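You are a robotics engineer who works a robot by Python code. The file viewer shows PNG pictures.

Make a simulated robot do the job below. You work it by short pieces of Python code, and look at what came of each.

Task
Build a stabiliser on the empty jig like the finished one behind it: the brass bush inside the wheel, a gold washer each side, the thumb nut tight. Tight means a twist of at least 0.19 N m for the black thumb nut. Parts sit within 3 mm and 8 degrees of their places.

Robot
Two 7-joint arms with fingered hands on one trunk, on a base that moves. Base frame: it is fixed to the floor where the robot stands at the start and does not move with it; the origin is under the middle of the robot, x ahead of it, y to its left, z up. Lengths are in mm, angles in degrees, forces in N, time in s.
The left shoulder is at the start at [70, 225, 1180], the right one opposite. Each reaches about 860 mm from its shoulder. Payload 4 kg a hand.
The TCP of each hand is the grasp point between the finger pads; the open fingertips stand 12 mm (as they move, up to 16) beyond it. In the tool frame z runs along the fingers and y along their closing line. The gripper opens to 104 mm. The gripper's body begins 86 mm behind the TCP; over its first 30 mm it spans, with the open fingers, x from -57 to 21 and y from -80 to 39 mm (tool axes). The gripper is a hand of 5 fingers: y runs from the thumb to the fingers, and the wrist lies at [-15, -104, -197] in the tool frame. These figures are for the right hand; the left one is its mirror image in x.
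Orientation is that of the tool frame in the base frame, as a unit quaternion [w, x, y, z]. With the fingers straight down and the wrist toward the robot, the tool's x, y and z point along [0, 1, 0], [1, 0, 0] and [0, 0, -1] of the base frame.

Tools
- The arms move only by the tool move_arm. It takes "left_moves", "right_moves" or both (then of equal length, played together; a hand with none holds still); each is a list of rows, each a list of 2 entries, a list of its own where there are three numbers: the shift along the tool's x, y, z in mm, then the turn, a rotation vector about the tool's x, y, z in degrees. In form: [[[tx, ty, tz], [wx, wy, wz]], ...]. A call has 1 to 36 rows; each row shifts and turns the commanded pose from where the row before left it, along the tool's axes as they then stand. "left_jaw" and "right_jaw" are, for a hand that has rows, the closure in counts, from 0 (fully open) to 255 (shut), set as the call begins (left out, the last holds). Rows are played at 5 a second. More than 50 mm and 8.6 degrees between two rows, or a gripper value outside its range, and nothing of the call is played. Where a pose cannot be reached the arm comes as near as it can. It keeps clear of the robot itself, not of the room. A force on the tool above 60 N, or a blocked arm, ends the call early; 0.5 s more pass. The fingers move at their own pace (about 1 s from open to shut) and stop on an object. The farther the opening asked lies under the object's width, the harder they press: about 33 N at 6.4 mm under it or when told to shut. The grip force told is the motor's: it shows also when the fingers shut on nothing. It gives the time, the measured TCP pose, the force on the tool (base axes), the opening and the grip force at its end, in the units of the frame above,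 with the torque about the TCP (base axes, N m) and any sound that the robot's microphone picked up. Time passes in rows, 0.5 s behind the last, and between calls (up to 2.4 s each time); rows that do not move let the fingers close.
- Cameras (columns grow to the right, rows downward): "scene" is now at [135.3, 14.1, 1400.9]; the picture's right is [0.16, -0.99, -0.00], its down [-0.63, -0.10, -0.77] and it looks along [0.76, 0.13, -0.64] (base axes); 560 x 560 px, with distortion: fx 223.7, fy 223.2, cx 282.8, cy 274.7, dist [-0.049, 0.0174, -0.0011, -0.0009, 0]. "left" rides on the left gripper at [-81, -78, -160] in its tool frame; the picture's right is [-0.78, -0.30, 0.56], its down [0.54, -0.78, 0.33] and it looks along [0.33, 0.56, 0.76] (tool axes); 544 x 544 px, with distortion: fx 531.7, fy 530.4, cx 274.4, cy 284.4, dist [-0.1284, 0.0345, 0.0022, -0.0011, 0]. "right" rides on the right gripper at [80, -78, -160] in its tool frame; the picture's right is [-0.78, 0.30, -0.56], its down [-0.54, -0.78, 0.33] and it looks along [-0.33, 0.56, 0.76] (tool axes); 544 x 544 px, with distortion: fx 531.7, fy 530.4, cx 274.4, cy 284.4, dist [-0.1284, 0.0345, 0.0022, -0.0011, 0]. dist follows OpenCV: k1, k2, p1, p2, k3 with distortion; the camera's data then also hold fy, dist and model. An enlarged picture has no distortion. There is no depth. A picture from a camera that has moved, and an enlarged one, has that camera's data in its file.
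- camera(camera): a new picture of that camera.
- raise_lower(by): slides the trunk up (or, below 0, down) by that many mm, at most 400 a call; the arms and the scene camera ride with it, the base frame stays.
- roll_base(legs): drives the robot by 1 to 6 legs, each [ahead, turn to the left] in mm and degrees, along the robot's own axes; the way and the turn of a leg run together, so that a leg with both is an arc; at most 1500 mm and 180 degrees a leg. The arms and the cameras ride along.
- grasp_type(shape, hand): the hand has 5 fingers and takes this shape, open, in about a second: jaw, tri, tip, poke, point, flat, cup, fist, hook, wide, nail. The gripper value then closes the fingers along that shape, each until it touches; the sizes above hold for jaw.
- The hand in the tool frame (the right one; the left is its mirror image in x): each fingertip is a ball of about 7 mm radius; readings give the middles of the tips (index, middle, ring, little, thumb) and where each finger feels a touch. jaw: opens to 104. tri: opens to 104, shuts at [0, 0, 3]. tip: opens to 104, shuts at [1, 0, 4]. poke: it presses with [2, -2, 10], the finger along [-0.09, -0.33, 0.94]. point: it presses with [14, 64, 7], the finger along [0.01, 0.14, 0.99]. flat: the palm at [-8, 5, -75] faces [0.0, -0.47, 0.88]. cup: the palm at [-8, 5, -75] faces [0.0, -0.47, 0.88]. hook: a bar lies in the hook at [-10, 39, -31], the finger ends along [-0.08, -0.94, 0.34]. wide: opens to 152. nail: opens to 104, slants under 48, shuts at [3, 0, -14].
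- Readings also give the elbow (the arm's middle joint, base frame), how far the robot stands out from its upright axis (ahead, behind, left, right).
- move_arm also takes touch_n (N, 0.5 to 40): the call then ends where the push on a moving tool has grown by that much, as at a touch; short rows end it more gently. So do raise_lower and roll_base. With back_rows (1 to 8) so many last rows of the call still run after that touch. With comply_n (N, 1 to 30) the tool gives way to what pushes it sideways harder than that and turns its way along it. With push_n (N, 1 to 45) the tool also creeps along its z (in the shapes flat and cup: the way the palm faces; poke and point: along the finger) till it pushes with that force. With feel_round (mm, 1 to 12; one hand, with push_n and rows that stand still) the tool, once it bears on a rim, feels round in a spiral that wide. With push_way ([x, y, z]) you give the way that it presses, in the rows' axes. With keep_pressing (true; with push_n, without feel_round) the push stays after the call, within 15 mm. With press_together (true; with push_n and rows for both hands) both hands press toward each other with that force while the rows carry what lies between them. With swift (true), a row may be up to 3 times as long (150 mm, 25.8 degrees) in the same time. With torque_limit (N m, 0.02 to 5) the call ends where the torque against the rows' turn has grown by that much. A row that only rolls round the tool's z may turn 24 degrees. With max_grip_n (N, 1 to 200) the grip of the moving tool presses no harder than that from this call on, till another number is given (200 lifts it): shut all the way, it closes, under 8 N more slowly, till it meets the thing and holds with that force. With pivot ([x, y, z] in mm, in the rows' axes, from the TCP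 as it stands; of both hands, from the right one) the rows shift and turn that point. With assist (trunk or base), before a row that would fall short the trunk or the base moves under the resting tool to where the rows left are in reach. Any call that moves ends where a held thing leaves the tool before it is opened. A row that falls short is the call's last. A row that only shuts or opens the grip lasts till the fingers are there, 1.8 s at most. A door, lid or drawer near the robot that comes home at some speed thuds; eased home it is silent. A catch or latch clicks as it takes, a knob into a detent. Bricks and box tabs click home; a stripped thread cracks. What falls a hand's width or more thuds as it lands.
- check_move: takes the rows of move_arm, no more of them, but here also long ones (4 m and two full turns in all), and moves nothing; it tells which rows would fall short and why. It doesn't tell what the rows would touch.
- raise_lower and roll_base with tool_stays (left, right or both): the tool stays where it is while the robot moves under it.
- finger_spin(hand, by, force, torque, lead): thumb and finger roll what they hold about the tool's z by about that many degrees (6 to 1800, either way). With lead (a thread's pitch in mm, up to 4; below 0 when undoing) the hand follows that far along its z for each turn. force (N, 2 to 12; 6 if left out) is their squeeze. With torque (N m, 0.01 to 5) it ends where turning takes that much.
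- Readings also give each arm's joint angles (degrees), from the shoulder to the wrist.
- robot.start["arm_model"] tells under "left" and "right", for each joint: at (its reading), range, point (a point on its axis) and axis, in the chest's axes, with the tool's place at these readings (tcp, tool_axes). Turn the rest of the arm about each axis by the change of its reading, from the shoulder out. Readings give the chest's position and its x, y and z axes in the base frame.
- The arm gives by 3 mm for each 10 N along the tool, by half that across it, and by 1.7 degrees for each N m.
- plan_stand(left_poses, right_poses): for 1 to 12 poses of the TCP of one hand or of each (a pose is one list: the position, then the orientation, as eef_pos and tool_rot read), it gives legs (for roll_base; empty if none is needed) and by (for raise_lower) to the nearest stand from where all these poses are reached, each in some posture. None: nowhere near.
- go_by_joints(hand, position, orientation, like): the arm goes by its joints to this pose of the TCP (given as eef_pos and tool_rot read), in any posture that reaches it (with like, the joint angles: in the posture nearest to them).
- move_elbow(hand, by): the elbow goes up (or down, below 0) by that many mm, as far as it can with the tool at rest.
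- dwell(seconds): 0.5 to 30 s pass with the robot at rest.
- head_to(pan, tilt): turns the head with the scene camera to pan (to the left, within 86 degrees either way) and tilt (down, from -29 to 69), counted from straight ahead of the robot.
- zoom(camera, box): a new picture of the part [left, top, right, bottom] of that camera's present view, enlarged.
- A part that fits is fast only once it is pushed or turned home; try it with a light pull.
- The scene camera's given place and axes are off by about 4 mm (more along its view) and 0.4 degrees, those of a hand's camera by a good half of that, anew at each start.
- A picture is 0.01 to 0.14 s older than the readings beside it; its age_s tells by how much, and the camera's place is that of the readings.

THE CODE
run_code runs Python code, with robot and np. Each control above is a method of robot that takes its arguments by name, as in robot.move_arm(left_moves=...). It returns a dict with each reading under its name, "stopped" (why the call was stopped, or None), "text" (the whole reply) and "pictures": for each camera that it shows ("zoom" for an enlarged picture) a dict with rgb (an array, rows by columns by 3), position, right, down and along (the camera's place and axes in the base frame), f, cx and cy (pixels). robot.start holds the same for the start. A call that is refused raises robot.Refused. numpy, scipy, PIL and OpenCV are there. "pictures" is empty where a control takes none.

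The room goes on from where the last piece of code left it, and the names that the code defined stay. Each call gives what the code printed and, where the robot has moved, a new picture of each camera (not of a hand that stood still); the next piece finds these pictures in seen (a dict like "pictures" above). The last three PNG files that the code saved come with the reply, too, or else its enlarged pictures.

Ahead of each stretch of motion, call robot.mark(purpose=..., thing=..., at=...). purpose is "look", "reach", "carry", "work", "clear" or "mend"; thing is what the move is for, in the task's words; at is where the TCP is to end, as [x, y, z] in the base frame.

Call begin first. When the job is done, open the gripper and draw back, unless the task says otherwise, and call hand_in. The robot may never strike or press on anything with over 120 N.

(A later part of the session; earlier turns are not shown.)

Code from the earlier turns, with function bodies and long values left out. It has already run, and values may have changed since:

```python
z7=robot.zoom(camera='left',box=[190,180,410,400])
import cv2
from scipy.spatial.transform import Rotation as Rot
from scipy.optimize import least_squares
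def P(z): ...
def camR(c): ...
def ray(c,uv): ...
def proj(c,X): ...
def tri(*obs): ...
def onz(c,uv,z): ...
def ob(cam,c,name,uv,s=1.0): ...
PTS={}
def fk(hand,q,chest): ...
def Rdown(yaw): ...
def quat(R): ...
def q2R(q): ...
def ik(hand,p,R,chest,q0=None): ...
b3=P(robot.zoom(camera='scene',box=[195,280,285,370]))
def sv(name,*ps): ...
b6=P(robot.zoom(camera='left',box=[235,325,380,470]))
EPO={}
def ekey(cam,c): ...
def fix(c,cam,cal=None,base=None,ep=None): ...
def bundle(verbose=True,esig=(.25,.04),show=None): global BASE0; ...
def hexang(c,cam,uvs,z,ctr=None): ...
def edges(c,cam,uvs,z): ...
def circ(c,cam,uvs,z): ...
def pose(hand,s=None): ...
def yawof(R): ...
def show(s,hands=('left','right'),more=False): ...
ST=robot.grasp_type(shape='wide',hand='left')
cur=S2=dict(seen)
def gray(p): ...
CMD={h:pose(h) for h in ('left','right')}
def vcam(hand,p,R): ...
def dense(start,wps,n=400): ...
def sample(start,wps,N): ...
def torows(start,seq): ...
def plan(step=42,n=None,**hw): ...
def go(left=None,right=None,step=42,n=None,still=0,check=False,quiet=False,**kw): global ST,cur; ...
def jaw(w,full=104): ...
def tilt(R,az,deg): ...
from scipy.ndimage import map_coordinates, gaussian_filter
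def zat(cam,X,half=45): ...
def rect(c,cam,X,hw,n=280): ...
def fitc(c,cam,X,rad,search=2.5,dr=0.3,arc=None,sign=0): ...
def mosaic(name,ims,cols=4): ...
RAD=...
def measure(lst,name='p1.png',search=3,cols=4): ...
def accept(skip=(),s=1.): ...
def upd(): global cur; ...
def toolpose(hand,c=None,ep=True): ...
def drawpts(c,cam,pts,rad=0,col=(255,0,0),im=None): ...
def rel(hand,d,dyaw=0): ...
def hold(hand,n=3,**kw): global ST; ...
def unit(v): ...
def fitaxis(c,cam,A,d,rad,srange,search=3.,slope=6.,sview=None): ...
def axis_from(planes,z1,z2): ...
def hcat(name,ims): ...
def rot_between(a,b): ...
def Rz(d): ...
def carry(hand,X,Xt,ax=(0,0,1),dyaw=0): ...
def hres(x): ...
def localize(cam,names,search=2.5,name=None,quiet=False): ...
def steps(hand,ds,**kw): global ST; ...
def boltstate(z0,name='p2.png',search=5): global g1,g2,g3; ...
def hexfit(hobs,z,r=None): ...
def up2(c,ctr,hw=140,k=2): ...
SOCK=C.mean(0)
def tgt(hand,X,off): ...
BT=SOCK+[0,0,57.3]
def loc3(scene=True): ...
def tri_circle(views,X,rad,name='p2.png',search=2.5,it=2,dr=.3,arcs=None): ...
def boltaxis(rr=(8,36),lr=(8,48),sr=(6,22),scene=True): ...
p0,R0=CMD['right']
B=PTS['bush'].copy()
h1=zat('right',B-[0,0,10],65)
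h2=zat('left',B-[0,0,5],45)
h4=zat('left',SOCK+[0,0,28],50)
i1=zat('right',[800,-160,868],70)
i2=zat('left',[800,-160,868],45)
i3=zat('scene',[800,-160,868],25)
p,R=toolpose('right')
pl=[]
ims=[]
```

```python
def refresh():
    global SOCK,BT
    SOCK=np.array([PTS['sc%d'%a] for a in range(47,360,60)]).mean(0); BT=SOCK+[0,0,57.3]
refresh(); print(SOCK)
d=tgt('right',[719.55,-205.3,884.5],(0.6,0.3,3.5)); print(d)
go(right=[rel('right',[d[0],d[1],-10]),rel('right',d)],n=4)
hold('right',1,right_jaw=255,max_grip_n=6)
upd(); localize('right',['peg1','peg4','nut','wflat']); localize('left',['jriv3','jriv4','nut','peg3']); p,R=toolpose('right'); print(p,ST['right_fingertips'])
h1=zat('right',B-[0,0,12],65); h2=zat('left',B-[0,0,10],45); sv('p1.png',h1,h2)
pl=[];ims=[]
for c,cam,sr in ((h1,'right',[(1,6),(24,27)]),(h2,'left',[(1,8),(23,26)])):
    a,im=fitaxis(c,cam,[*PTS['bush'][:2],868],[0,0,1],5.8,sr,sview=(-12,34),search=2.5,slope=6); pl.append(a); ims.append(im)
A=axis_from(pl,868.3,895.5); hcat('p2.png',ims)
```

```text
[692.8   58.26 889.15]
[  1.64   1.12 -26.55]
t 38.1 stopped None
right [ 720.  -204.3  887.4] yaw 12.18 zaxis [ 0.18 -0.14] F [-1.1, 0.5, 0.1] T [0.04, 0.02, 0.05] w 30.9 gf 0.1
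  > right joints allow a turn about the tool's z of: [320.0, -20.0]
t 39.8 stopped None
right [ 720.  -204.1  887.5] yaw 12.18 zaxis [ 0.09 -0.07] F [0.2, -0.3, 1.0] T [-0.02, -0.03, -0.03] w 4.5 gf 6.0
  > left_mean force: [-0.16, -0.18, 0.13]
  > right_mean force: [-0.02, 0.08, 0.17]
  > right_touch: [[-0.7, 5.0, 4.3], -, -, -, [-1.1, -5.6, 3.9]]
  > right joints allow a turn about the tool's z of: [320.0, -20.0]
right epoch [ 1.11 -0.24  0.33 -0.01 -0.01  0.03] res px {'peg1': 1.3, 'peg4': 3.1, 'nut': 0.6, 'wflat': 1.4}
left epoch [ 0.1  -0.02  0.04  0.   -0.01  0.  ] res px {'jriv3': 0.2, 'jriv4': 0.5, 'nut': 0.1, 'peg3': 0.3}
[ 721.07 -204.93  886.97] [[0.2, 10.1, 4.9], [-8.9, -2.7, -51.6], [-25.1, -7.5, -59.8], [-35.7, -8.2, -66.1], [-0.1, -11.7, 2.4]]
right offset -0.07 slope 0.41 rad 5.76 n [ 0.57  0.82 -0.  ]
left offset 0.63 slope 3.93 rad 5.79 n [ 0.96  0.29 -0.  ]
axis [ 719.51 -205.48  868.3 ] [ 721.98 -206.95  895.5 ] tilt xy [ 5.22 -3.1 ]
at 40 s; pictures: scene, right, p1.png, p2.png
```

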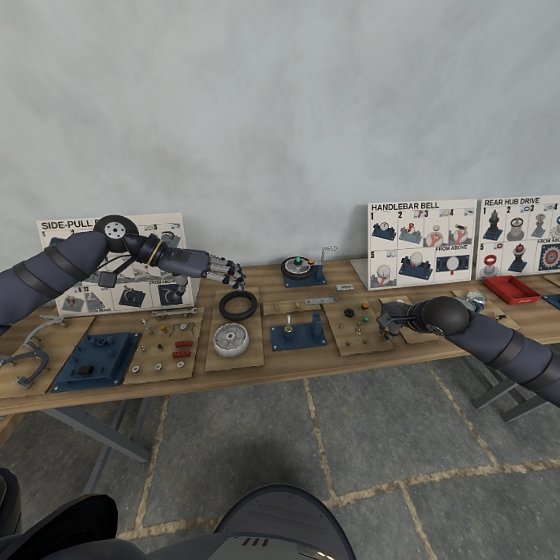

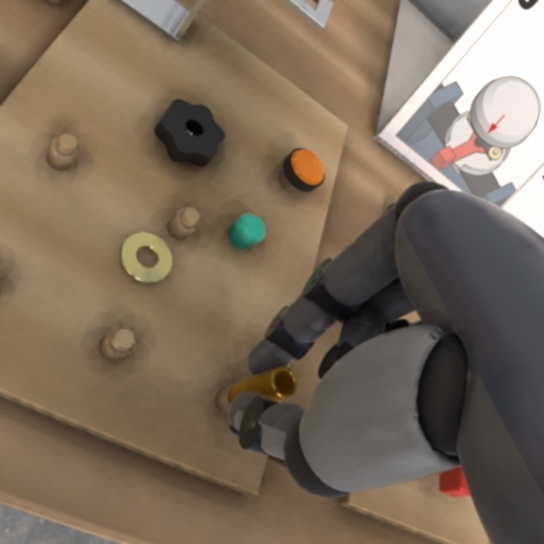

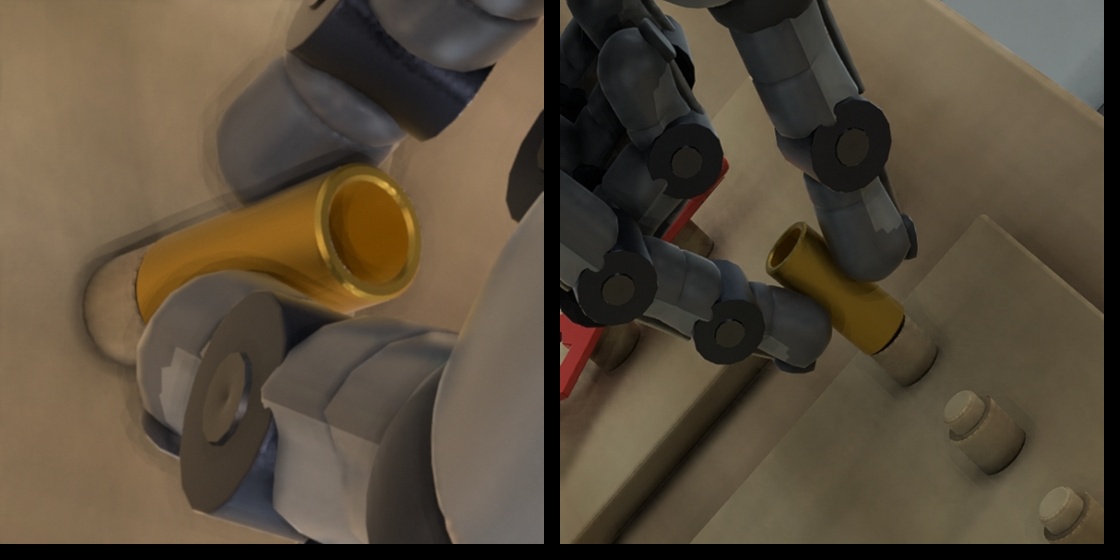

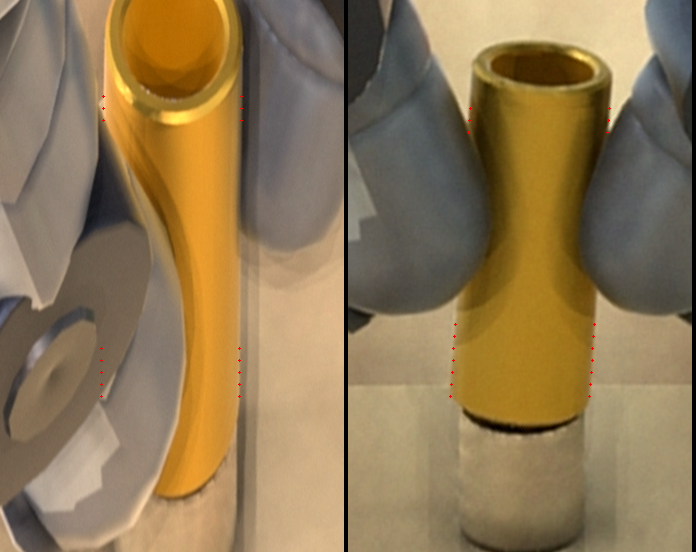

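```python
p0,R0=CMD['right']
T=carry('right',A[0]+[0,0,.5],BT+[0,0,5],unit(A[1]-A[0]+[-.4,.3,0]),dyaw=8)
robot.mark(purpose='carry',thing='brass bush',at=(T[0]-[0,0,58]).tolist())
go(right=[(p0+[0,0,14],R0),(p0+[-2,20,55],R0),(T[0]+[8,-90,14],T[1]),(T[0]+[0,-10,10],T[1]),T],step=38,still=2)
loc3(); h1=zat('right',BT+[0,0,12],75); h2=zat('left',BT+[0,0,12],50); h3=zat('scene',BT+[0,0,12],25); sv('p1.png',h1,h2,h3)
pl=[];ims=[]
for c,cam,sr in ((h1,'right',[(1,6),(24,27)]),(h2,'left',[(1,8),(23,26)])):
    a,im=fitaxis(c,cam,BT+[0,0,5],[0,0,1],5.8,sr,sview=(-20,36),search=3.5,slope=6); pl.append(a); ims.append(im)
A=axis_from(pl,BT[2]+5,BT[2]+32); print(A[0]-BT,A[1]-BT); hcat('p2.png',ims)
```

```text
t 43.0 stopped None
right [691.7  57.3 970.4] yaw 20.16 zaxis [ 4.78 -1.95] F [1.0, 0.1, -0.4] T [-0.02, -0.05, 0.0] w 5.6 gf 6.3
  > left_mean force: [-0.23, 0.15, -0.26]
  > right_mean force: [-0.48, 0.15, -0.41]
  > right_touch: [[-0.4, 4.8, 4.0], -, -, -, [-0.7, -6.3, 3.1]]
  > right joints allow a turn about the tool's z of: [320.0, -50.0]
right epoch [-0.64 -0.24 -0.43  0.01  0.01 -0.04] res px {'jriv1': 0.7, 'jriv2': 1.3, 'mriv1': 0.8}
left epoch [ 0.03 -0.02  0.16  0.   -0.01 -0.  ] res px {'jriv1': 0.3, 'jriv2': 0.3, 'jriv3': 0.1, 'hub': 0.4}
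scene epoch [-0.05 -0.15  0.06 -0.02  0.   -0.  ] res px {'jriv1': 0.1, 'jriv2': 0.4, 'hub': 0.2}
right offset -1.98 slope 0.80 rad 5.89 n [ 0.44  0.9  -0.  ]
left offset -1.63 slope 0.00 rad 5.92 n [ 0.89  0.45 -0.  ]
axis [691.95  56.29 951.45] [691.68  56.84 978.45] tilt xy [-0.57  1.16]
[-0.85 -1.96  5.  ] [-1.12 -1.42 32.  ]
at 43 s; pictures: scene, right, p1.png, p2.png
```

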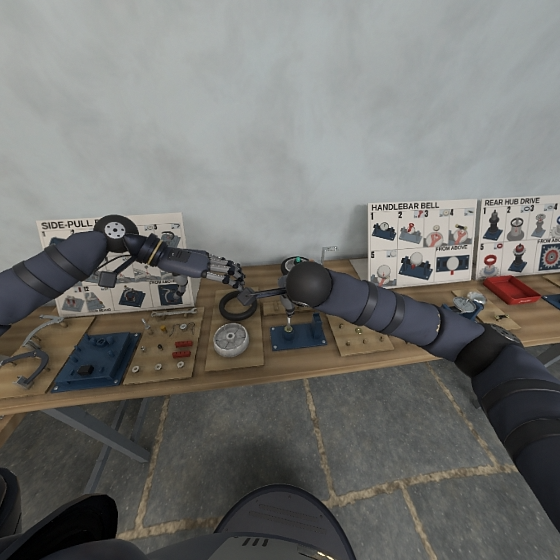

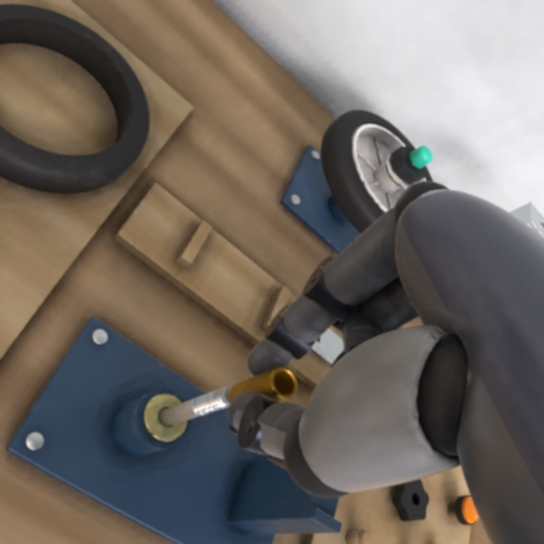

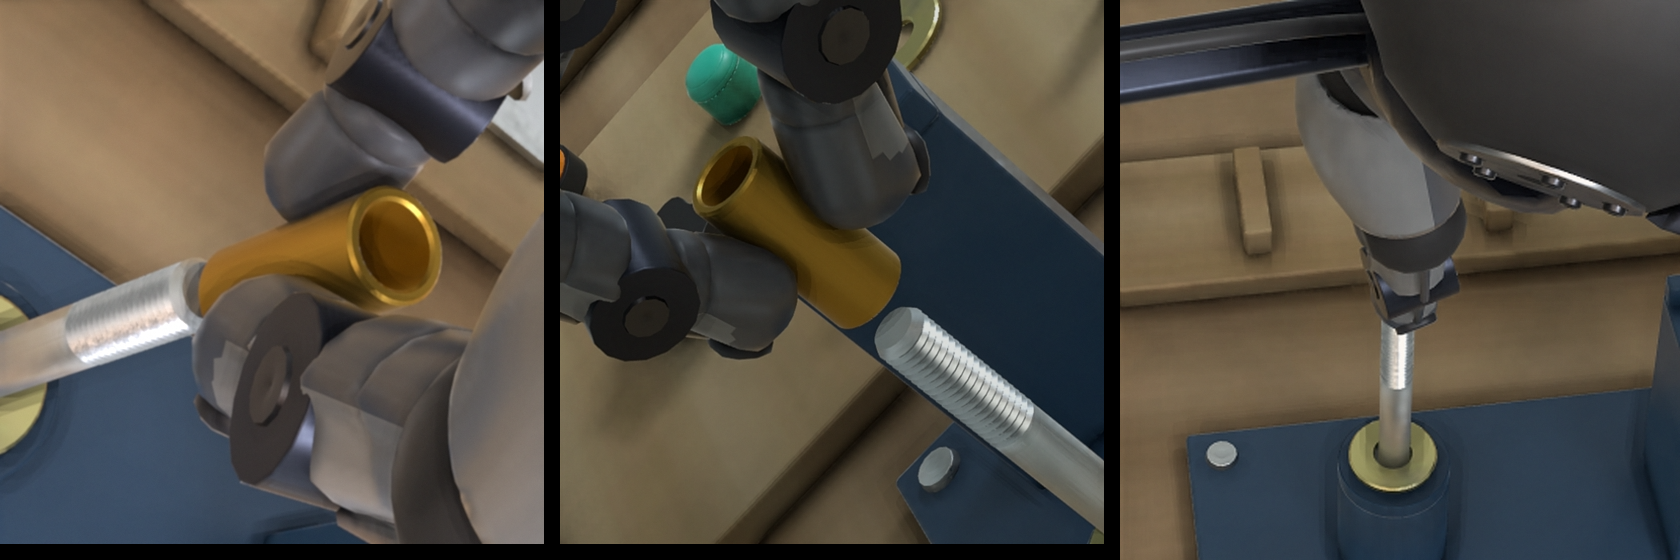

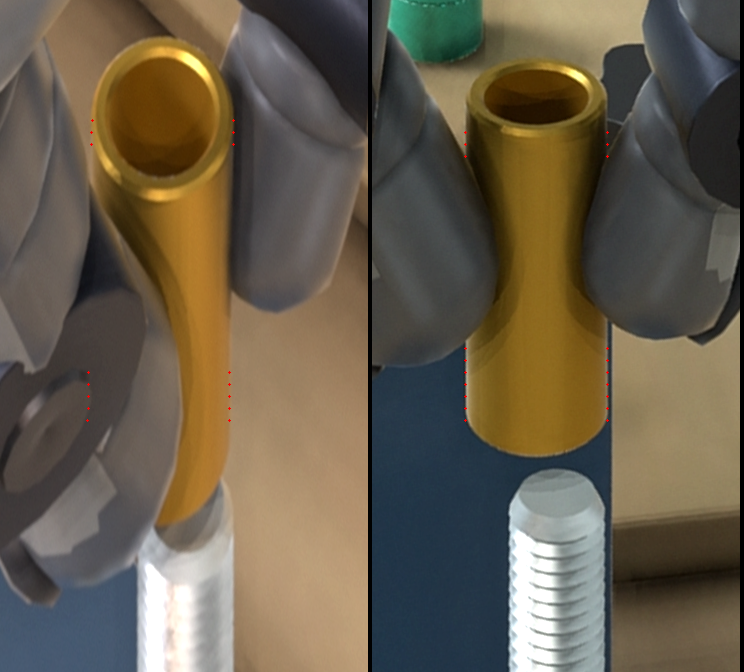

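```python
Xt,ims=tri_circle([(h1,'right'),(h2,'left')],A[1],5.3); print(Xt-BT)
steps('right',[[.7,1.3,-1.2],[.35,.65,-1.5],[0,0,-1.5],[0,0,-1.5],[0,0,-2],[0,0,-3]]+[[0,0,-5]]*9+[[0,0,-2],[0,0,-1.5],[0,0,-1.5]],touch_n=3)
upd(); p,R=pose('right'); h1=zat('right',p-[0,0,3],80); h2=zat('left',p-[0,0,0],55); sv('p1.png',h1,h2)
```

```text
circle [690.97  57.25 979.75] miss [0.04 0.04] r 5.08
[-1.83 -1.01 33.3 ]
t 47.0 stopped None
right [692.8  62.6 911.2] yaw 20.24 zaxis [ 4.6  -1.81] F [-0.4, 1.2, 2.8] T [0.0, 0.01, 0.02] w 6.7 gf 6.1
  > right_touch: [[0.0, 4.2, 2.9], [-2.3, 3.1, -34.6], -, -, [-0.2, -6.2, 3.5]]
  > right joints allow a turn about the tool's z of: [80.0, -50.0]
at 47 s; pictures: scene, right, p1.png
```

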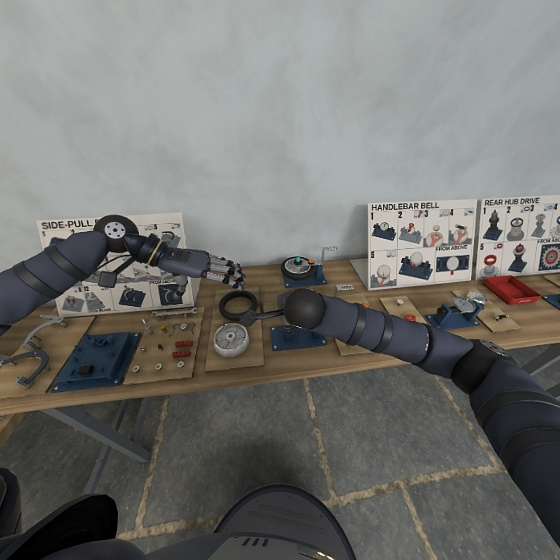

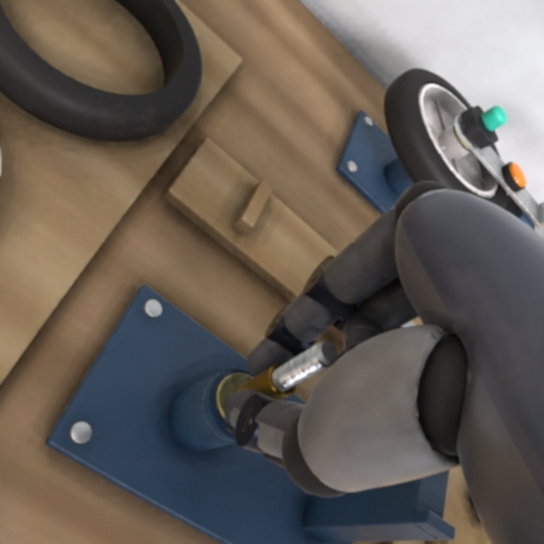

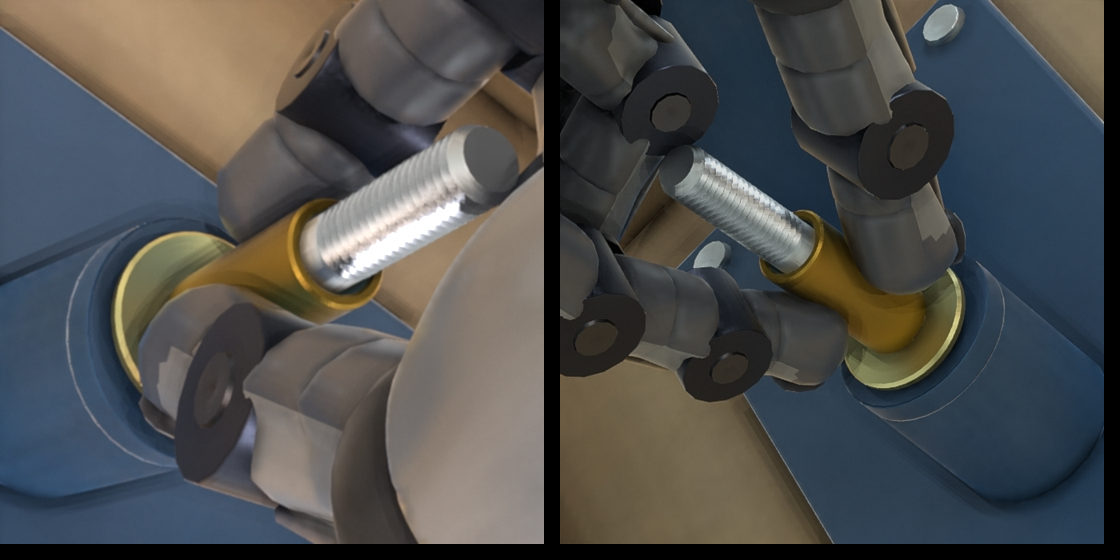

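```python
localize('right',['jriv1','jriv2','mriv1']); localize('left',['jriv1','jriv2','jriv3','hub']); localize('scene',['jriv1','jriv2','hub'])
t1=P(robot.zoom(camera='right',box=[0,0,210,210])); t2=P(robot.zoom(camera='left',box=[240,374,410,544])); t3=zat('scene',[775,233,868],30)
w2=P(robot.zoom(camera='left',box=[364,320,544,510])); w3=zat('scene',[647,212,872],30)
sv('p1.png',t1,t2,t3); sv('p2.png',w2,w3)
```

```text
right epoch [ 0.49 -0.33  0.08 -0.01 -0.    0.01] res px {'jriv1': 1.0, 'jriv2': 0.5, 'mriv1': 0.5}
left epoch [ 0.07 -0.12  0.14 -0.   -0.01 -0.  ] res px {'jriv1': 0.3, 'jriv2': 0.1, 'jriv3': 0.2, 'hub': 0.3}
scene epoch [-0.03 -0.13  0.06 -0.02  0.   -0.  ] res px {'jriv1': 0.0, 'jriv2': 0.4, 'hub': 0.2}
at 47 s; pictures: p1.png, p2.png
```

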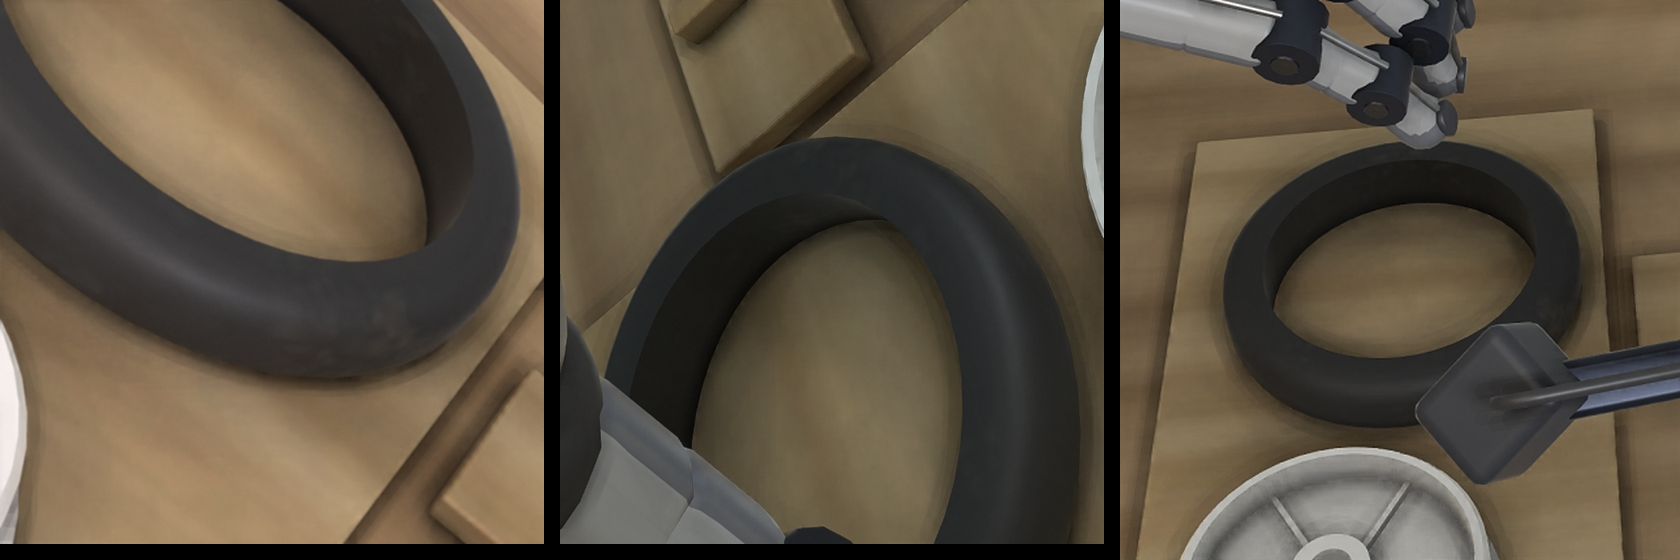

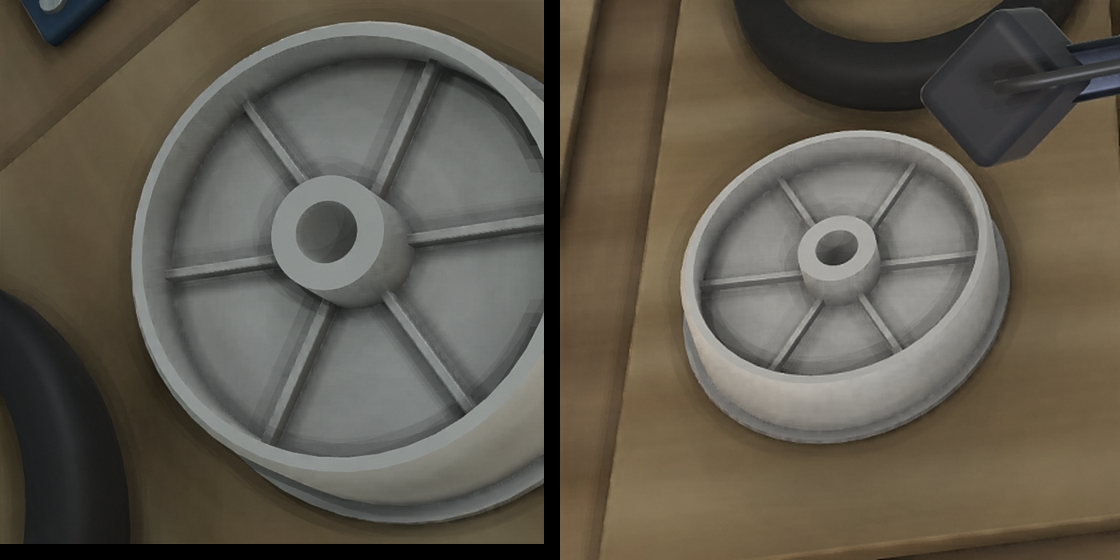

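```python
def circ3(views,x0,fixz=False,label=''):
    cf=[(fix(c,cam),uvs) for c,cam,uvs in views]
    def res(x):
        z=x0[2] if fixz else x[2]
        return np.array([np.linalg.norm(onz(c,uv,z)[:2]-x[:2])-x[3] for c,uvs in cf for uv in uvs]+[(x[2]-x0[2])*.01])
    s=least_squares(res,x0); print(label,s.x,'rms %.2f'%s.fun.std()); return s.x
tt=circ3([(t1,'right',[(8,0),(60,85),(150,175),(260,239),(350,261),(420,251),(474,160),(455,75)]),(t2,'left',[(335,225),(385,305),(402,400),(390,500),(250,195),(150,240),(90,340)]),(t3,'scene',[(156,317),(200,347),(260,358),(330,346),(395,299),(412,245),(300,160),(200,190)]),(b6,'left',[(73,280),(250,70),(402,250),(222,459),(130,140),(370,370)])],[775,233,878,46],label='tyre inner top')
tb=circ3([(t1,'right',[(280,0),(360,70),(412,150),(427,215)]),(t2,'left',[(132,430),(145,350),(200,265),(270,226),(320,219)]),(t3,'scene',[(160,295),(200,240),(300,203),(370,215),(410,248)]),(b6,'left',[(122,290),(300,90),(180,150),(160,400),(230,456)])],[775,233,858,46],label='tyre inner bottom')
wr=circ3([(w2,'left',[(132,250),(160,150),(240,60),(370,21),(470,47),(140,320),(200,415),(330,471),(440,452)]),(w3,'scene',[(121,285),(160,200),(230,147),(305,131),(390,160),(430,240),(380,330),(250,383),(170,365)])],[647,212,880,45],label='rim outer top')
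wi=circ3([(w2,'left',[(144,250),(370,35),(330,457),(210,405),(460,420)]),(w3,'scene',[(132,285),(305,138),(420,240),(250,375)])],[647,212,880,42],label='rim inner top')
wf=circ3([(w2,'left',[(260,480),(340,515),(420,523),(510,500)]),(w3,'scene',[(124,345),(160,412),(260,444),(350,420),(420,360),(450,280)])],[647,212,858,49],fixz=True,label='flange')
print('hub',PTS['hub'])
# outer silhouette of the tyre as a torus
sil=[(t1,'right',[(0,208),(80,292),(200,355),(320,378),(430,345),(500,265),(519,190),(495,85),(445,0)]),(t2,'left',[(48,370),(100,245),(180,168),(280,137),(400,175),(490,290),(521,430)]),(t3,'scene',[(104,300),(130,225),(210,163),(300,141),(400,165),(461,260),(150,390),(255,427)])]
def mind(o,d,x):
    t=np.linspace(-40,40,321); t0=(x[2]-o[2])/d[2]; X=o+np.outer(t0+t,d)
    return np.min(np.hypot(np.linalg.norm(X[:,:2]-x[:2],axis=1)-x[3],X[:,2]-x[2]))-x[4]
rays=[ray(fix(c,cam),uv) for c,cam,uvs in sil for uv in uvs]
s=least_squares(lambda x:[mind(o,d,x) for o,d in rays],[775,233,868,50,11],diff_step=1e-4); print('torus',s.x,s.fun.std())
```

```text
tyre inner top [775.48 233.02 880.09  46.11] rms 0.74
tyre inner bottom [775.38 231.96 860.17  45.24] rms 0.59
rim outer top [647.37 211.98 882.83  44.71] rms 0.56
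rim inner top [647.48 212.17 882.78  42.04] rms 0.27
flange [648.27 212.62 858.    48.99] rms 0.52
hub [647.75 212.3  884.18]
torus [775.18 232.63 869.09  42.6   18.01] 0.6493970331474879
at 47 s; pictures: none, as the robot has not moved
```

```python
TY=np.array([775.3,232.6,869.5]); WH=np.array([647.5,212.2,882.8])
p0,R0=CMD['right']
robot.mark(purpose='clear',thing='brass bush',at=[693,58,965])
steps('right',[[0,-1,3],[0,-1,4],[0,0,12],[0,0,22],[0,0,14]],right_jaw=jaw(32))
p0,R0=CMD['right']; W2=PTS['wflat'].copy(); RL=Rdown(-35)
LH=(TY-RL@np.array([5,0,0])+[0,0,38],RL)
robot.mark(purpose='reach',thing='tyre',at=(LH[0]-[0,0,42]).tolist())
go(right=[(p0+[8,-50,10],Rdown(17)),([W2[0],W2[1],935],Rdown(10))],left=[(LH[0]+[-15,0,55],Rdown(-42)),LH],still=1); show(ST,('left',),True)
upd(); sv('p1.png',zat('scene',SOCK+[0,0,25],25),zat('scene',TY,38))
```

```text
t 48.8 stopped None
right [692.3  59.6 964. ] yaw 20.24 zaxis [ 4.6  -1.81] F [-0.2, -0.6, -0.2] T [-0.02, 0.02, 0.01] w 31.5 gf 0.1
  > right joints allow a turn about the tool's z of: [100.0, -50.0]
t 51.6 stopped None
left [770.8 228.5 907.2] yaw -34.97 zaxis [ 0.15 -0.05] F [0.0, 1.1, -0.2] T [0.0, 0.04, 0.01] w 152.0 gf 0.1
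right [ 741.7 -142.7  935.5] yaw 10.39 zaxis [0.07 0.09] F [-0.8, 0.6, -0.9] T [0.0, 0.0, 0.01] w 32.1 gf 0.0
  > left joints allow a turn about the tool's z of: [150.0, -180.0]
  > right joints allow a turn about the tool's z of: [320.0, -30.0]
t 51.6 stopped None
left [770.8 228.5 907.2] yaw -34.97 zaxis [ 0.15 -0.05] F [0.0, 1.1, -0.2] T [0.0, 0.04, 0.01] w 152.0 gf 0.1
  tips [[-5.7, 81.7, -14.9], [10.9, 83.2, -12.4], [28.4, 83.7, -18.0], [45.2, 76.5, -35.4], [0.1, -84.1, -15.2]] q [62.6, 53.8, -65.7, 95.9, 71.8, -56.0, 4.1] elbow [438.4, 479.1, 1091.1]
  > left joints allow a turn about the tool's z of: [150.0, -180.0]
  > right joints allow a turn about the tool's z of: [320.0, -30.0]
at 52 s; pictures: scene, right, left, p1.png
```

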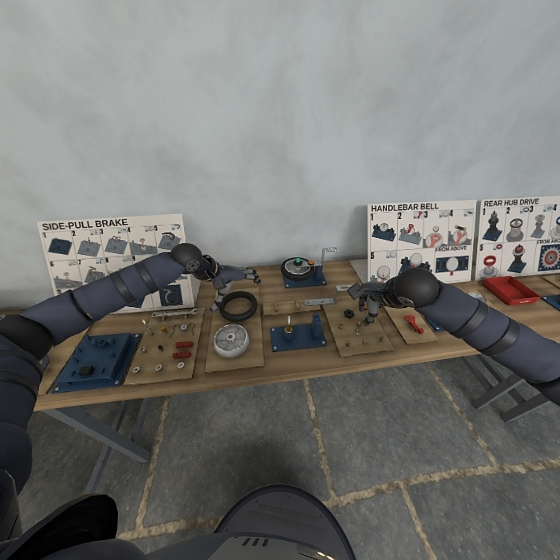

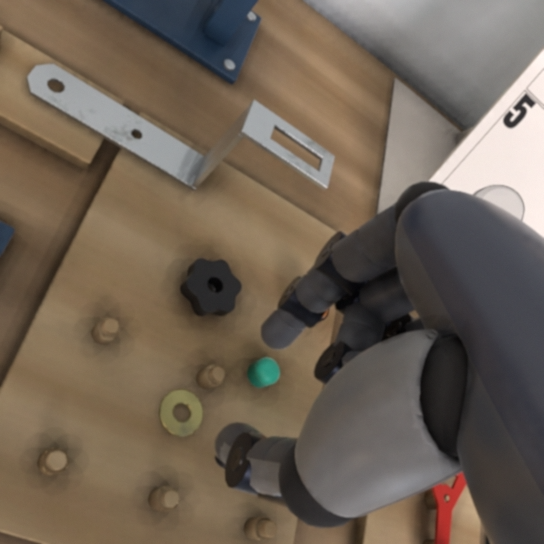

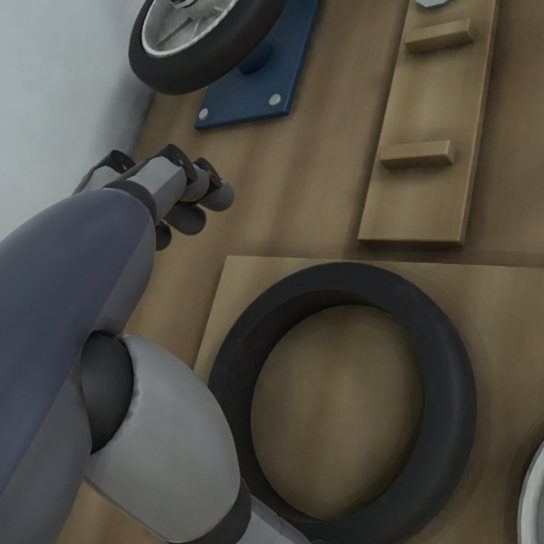

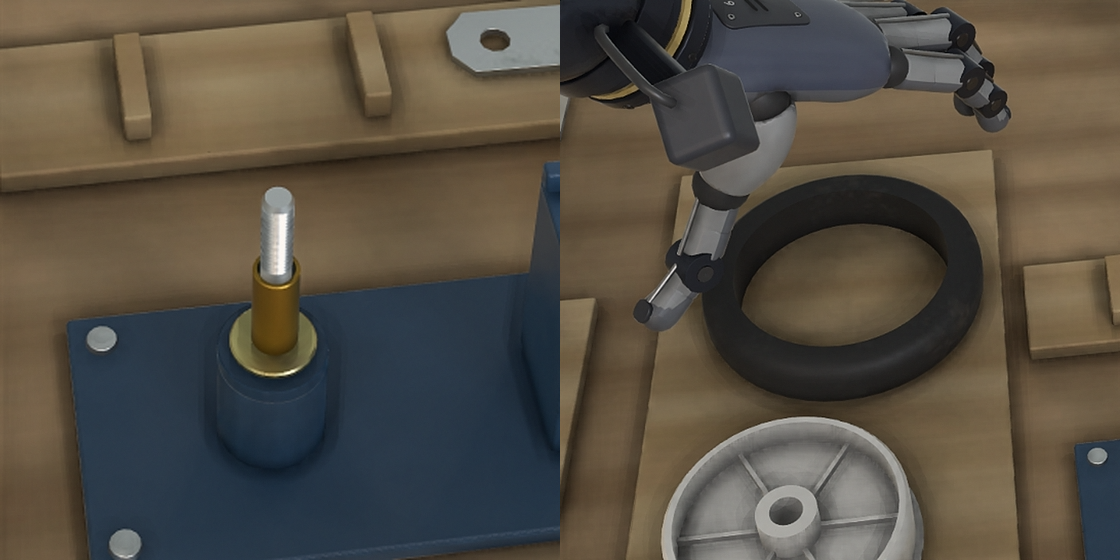

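```python
localize('left',['mriv1']); p,R=toolpose('left'); print(p,yawof(R))
d=tgt('left',TY,(5,0,0)); print(d)
go(left=[rel('left',[d[0],d[1],-18]),rel('left',[d[0],d[1],d[2]-1])],n=4,left_jaw=jaw(136,152)); show(ST,('left',),True)
upd(); sv('p1.png',zat('scene',TY,38))
```

```text
left epoch [-0.62  1.72  0.26  0.05  0.03  0.01] res px {'mriv1': 0.8}
[772.06 230.79 907.1 ] -35.083516821817405
[  0.36  -2.28 -37.61]
t 52.8 stopped None
left [772.4 227.  870.7] yaw -35.08 zaxis [0.26 0.  ] F [0.3, -0.6, 0.8] T [0.03, -0.05, 0.03] w 136.1 gf 0.1
  > left joints allow a turn about the tool's z of: [150.0, -180.0]
t 52.8 stopped None
left [772.4 227.  870.7] yaw -35.08 zaxis [0.26 0.  ] F [0.3, -0.6, 0.8] T [0.03, -0.05, 0.03] w 136.1 gf 0.1
  tips [[-6.0, 73.6, -7.5], [11.1, 73.6, -5.9], [28.1, 75.5, -9.9], [43.0, 71.7, -29.8], [-0.4, -71.3, -5.7]] q [59.2, 52.4, -66.6, 93.6, 69.6, -52.1, 3.3] elbow [435.8, 473.5, 1077.2]
  > left joints allow a turn about the tool's z of: [150.0, -180.0]
at 53 s; pictures: scene, left, p1.png
```

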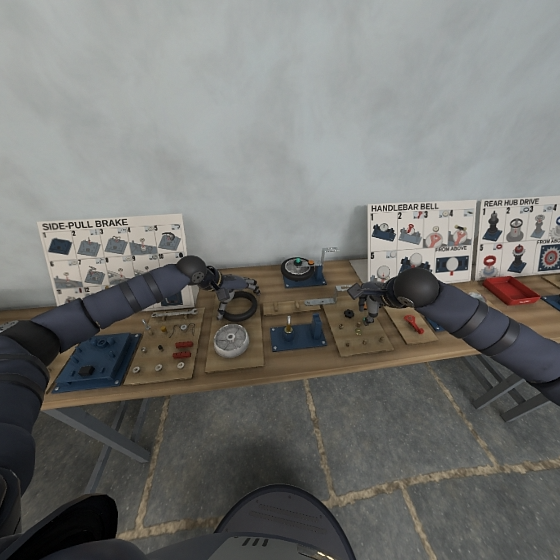

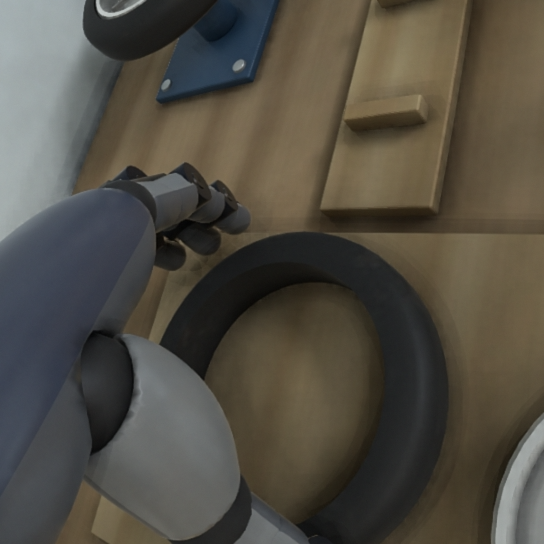

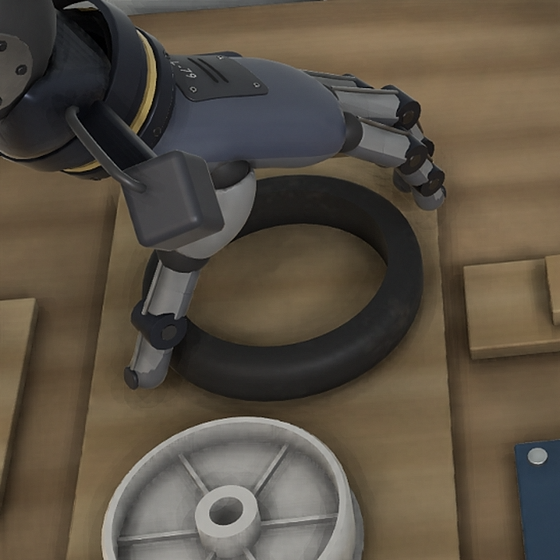

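```python
localize('left',['mriv1']); p,R=toolpose('left'); print(p,yawof(R)); d=tgt('left',TY,(5,0,-2.8)); print(d)
steps('left',[[0,0,max(d[2],-3.5)],[0,0,0]])
hold('left',1,left_jaw=255,max_grip_n=25); print(ST['left_fingertips'])
upd(); sv('p1.png',zat('scene',TY,38))
```

```text
left epoch [ 0.09 -0.47 -0.17 -0.03 -0.   -0.  ] res px {'mriv1': 0.4}
[773.6  228.63 870.29] -35.050062602136734
[-1.16 -0.12 -3.6 ]
t 53.5 stopped None
left [773.2 226.5 866.9] yaw -35.08 zaxis [0.26 0.  ] F [-0.2, 1.0, -0.1] T [0.01, -0.02, 0.0] w 134.8 gf 0.0
  > left joints allow a turn about the tool's z of: [150.0, -180.0]
t 55.2 stopped None
left [771.7 227.7 869.7] yaw -35.23 zaxis [-0.    0.26] F [-1.7, 2.0, 4.4] T [0.15, 0.27, -0.14] w 114.7 gf 24.6
  > left_mean force: [-0.36, 0.93, 1.52]
  > left_touch: [[-6.0, 57.6, -11.1], [11.2, 58.8, 2.3], [26.3, 55.1, -0.2], -, [-0.7, -60.3, -9.4]]
  > right_mean force: [-0.17, 0.09, 0.06]
  > left joints allow a turn about the tool's z of: [150.0, -180.0]
[[-6.0, 62.8, -1.2], [11.1, 64.1, 2.1], [28.2, 58.4, 0.0], [43.2, 56.9, -19.4], [-0.7, -68.1, -2.3]]
at 55 s; pictures: scene, left, p1.png
```

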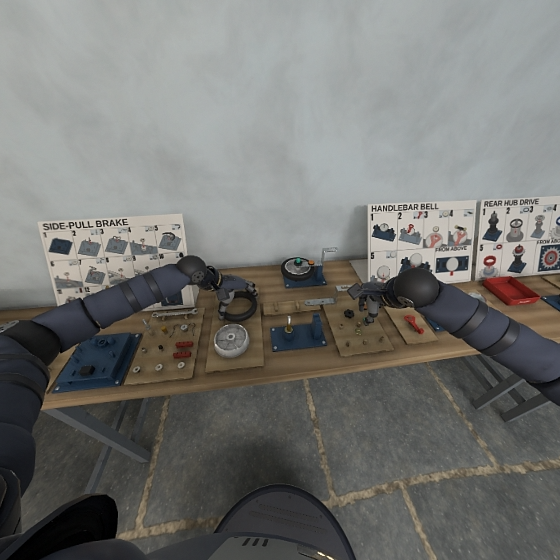

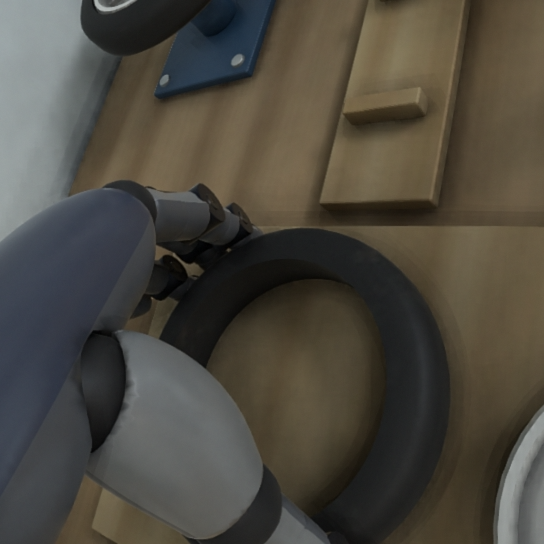

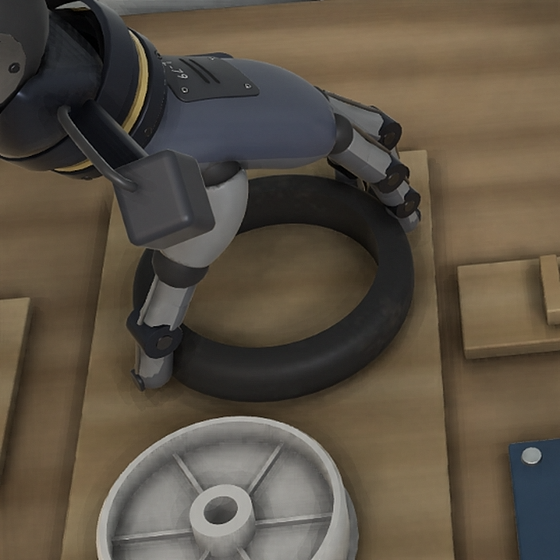

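```python
p0,R0=CMD['left']; dxy=np.append(WH[:2]-TY[:2],0)
robot.mark(purpose='carry',thing='tyre',at=(p0+dxy+[0,0,2]).tolist())
go(left=[(p0+[0,0,22],R0),(p0+dxy*.2+[0,0,44],R0),(p0+dxy*.88+[0,0,44],R0),(p0+dxy+[0,0,30.5],R0)],step=32,still=2); print(ST['left_fingertips'])
upd(); localize('scene',['jriv1','jriv2','hub'])
u1=zat('left',WH+[0,0,8],175); u3=zat('scene',WH+[0,0,5],34); sv('p1.png',u1,u3)
```

```text
t 57.5 stopped None
left [644.6 207.4 897.5] yaw -35.08 zaxis [0.26 0.  ] F [0.9, 0.8, -0.3] T [0.0, 0.0, 0.0] w 114.2 gf 25.1
  > left_mean force: [-0.2, -0.28, -0.97]
  > left_touch: [[-6.9, 58.3, -11.0], [10.8, 58.9, 1.8], [25.0, 54.8, 0.6], -, [-1.1, -62.0, -9.2]]
  > right_mean force: [0.02, 0.46, 0.08]
  > left joints allow a turn about the tool's z of: [200.0, -130.0]
[[-6.1, 63.8, -0.1], [10.0, 63.5, 2.1], [27.2, 59.4, 1.3], [43.2, 56.9, -19.4], [-0.5, -68.2, -2.6]]
scene epoch [ 0.02 -0.14  0.06 -0.02 -0.    0.  ] res px {'jriv1': 0.1, 'jriv2': 0.3, 'hub': 0.2}
at 58 s; pictures: scene, left, p1.png
```

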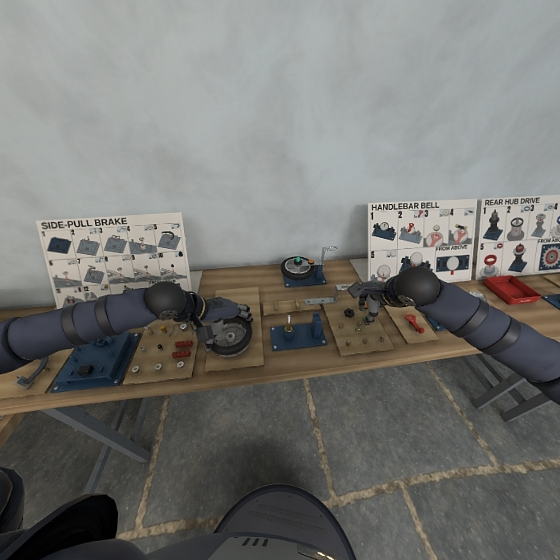

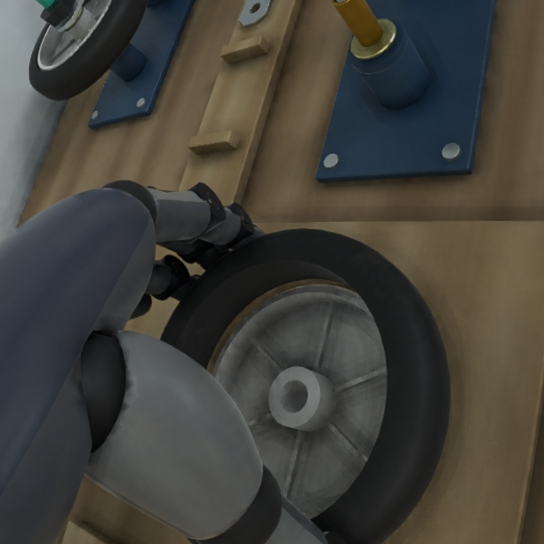

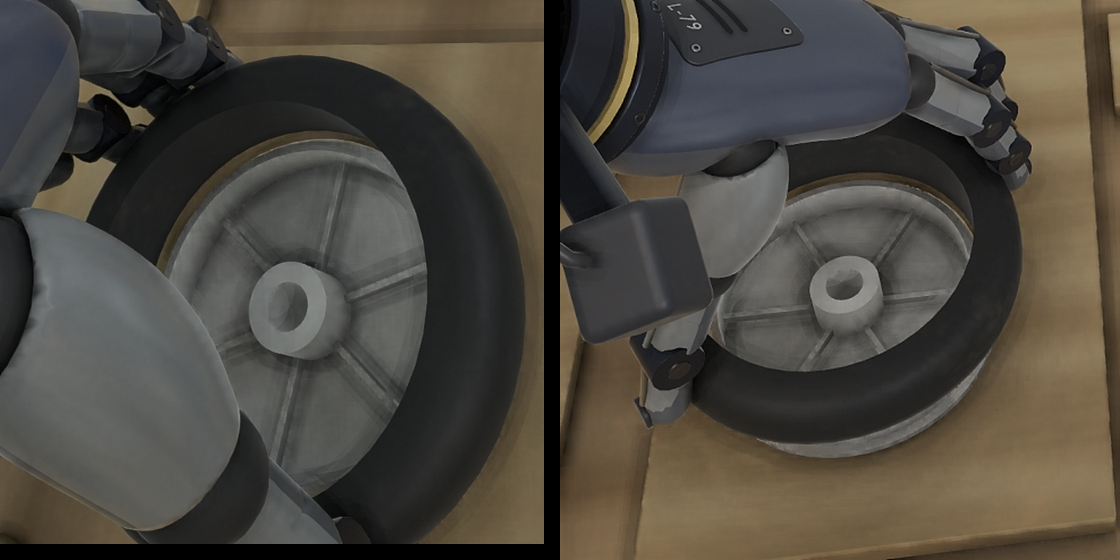

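```python
localize('left',['jriv1','jriv2','hub','mriv1'])
def ring(x,r,dz,th):
    Q=Rot.from_rotvec(np.radians([-x[4],x[3],0])).as_matrix(); th=np.radians(th)
    return x[:3]+np.stack([r*np.cos(th),r*np.sin(th),np.full(len(th),dz)],1)@Q.T
def edgepts(c,cam,X,X2,win,pol,thr=2.):
    """X points, X2 the same 1 mm farther out; finds the edge along the picture's normal"""
    cf=fix(c,cam); g=gaussian_filter(gray(c),1.0); U=proj(cf,X); T=np.gradient(U,axis=0); N=np.stack([T[:,1],-T[:,0]],1); N/=np.linalg.norm(N,axis=1)[:,None]
    N*=np.sign(((proj(cf,X2)-U)*N).sum(1))[:,None]; t=np.arange(-win,win+.01,.25); out=[]
    for i,(u,n) in enumerate(zip(U,N)):
        if not(win<u[0]<g.shape[1]-win and win<u[1]<g.shape[0]-win): continue
        v=map_coordinates(g,[u[1]+t*n[1],u[0]+t*n[0]],order=1); dv=np.gradient(v,t)*pol if pol else abs(np.gradient(v,t)); j=np.argmax(dv)
        if dv[j]>thr and 0<j<len(t)-1: out.append((i,u+t[j]*n,n))
    return out
def ringfit(specs,x0,free,wins=(12,5,3),name=None,prior=None):
    """specs: (pic,cam,fn(x)->(r,dz),arc,polarity)"""
    x=np.array(x0,float); free=list(free)
    for win in wins:
        E=[]
        for c,cam,fn,arc,pol in specs:
            th=np.arange(arc[0],arc[1],2.); r_,dz=fn(x); e=edgepts(c,cam,ring(x,r_,dz,th),ring(x,r_+1,dz,th),win*(1 if cam!='scene' else .7),pol)
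            if e: E.append((fix(c,cam),fn,th[[a[0] for a in e]],np.array([a[1] for a in e]),np.array([a[2] for a in e]),c))
        def res(y):
            xx=x.copy(); xx[free]=y
            return np.concatenate([((np.atleast_2d(proj(cf,ring(xx,*fn(xx),th)))-U)*N).sum(1) for cf,fn,th,U,N,c in E]+[(y-np.array(x0,float)[free])*.05])
        s=least_squares(res,x[free],loss='cauchy',f_scale=1.); x[free]=s.x
    sd=np.sqrt(np.diag(np.linalg.inv(s.jac.T@s.jac))); print('fit',x,'sd',sd,'med res %.2f'%np.median(abs(s.fun)),len(s.fun))
    if name:
        ims={}
        for cf,fn,th,U,N,c in E:
            im=ims.setdefault(id(c),np.clip(P(c)['rgb']*1.5,0,255).astype(np.uint8))
            for u in np.atleast_2d(proj(cf,ring(x,*fn(x),th))): cv2.circle(im,(int(round(u[0])),int(round(u[1]))),1,(255,0,0),-1)
        sv(name,*ims.values())
    return x
def az(c,cam,X): d=np.array(X)-fix(c,cam)['position']; return np.degrees(np.arctan2(d[1],d[0]))
top=lambda x:(x[5],x[7]/2); bot=lambda x:(x[6],-x[7]/2)
sp=[]
for c,cam in ((t1,'right'),(t2,'left'),(t3,'scene'),(b6,'left'),(b3,'scene')):
    a=az(c,cam,TY); sp+=[(c,cam,top,(a+110,a+250),-1),(c,cam,bot,(a-70,a+70),-1)]
xt=ringfit(sp,[775.3,232.6,869.5,0,0,46,46,21],(0,1,2,5,6,7),name='p1.png')
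sp=[]
for c,cam in ((w2,'left'),(w3,'scene'),(b3,'scene'),(z7,'left')):
    a=az(c,cam,WH); sp+=[(P(c),cam,lambda x:(x[5],0),(a-75,a+75),-1),(P(c),cam,lambda x:(x[6],0),(a-180,a+180),1)]
xw=ringfit(sp,[647.5,212.2,882.8,0,0,44.8,42],(0,1,2,5,6),wins=(5,3),name='p2.png')
```

```text
left epoch [-0.55  0.99  1.04  0.05  0.06  0.  ] res px {'jriv1': 0.3, 'jriv2': 1.2, 'hub': 0.9, 'mriv1': 1.0}
fit [775.91 233.24 868.58   0.     0.    46.18  46.56  21.54] sd [0.06 0.03 0.09 0.08 0.08 0.15] med res 0.22 571
fit [647.78 212.26 883.15   0.     0.    44.75  42.  ] sd [0.03 0.02 0.04 0.04 0.01] med res 0.26 989
at 58 s; pictures: none, as the robot has not moved
```

```python
CNT=[0]
def nm(): CNT[0]+=1; return 'q%03d.png'%CNT[0]
WH=xw[:3].copy()
def tyrefit(z,u1,u3):
    a=az(u1,'left',WH); a3=az(u3,'scene',WH)
    sp=[(u1,'left',top,(a+150,a+285),-1),(u1,'left',bot,(a-50,a+25),-1),(u3,'scene',top,(a3+130,a3+265),-1),(u3,'scene',bot,(a3-75,a3+15),-1),(u1,'left',top,(a-50,a+25),0),(u3,'scene',top,(a3-75,a3-5),0)]
    x=ringfit(sp,[WH[0],WH[1],z,0,0,xt[5],xt[6],xt[7]],(0,1,2,3,4),wins=(9,5,3),name=nm()); print('offset',x[:3]-WH,'bottom over rim',x[2]-x[7]/2-WH[2]); return x
x=tyrefit(898,u1,u3)
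```

```text
fit [646.62 212.07 896.56  -0.99   1.32  46.18  46.56  21.54] sd [0.12 0.06 0.19 0.09 0.16] med res 0.51 259
offset [-1.16 -0.19 13.41] bottom over rim 2.644560199640523
at 58 s; pictures: q001.png
```

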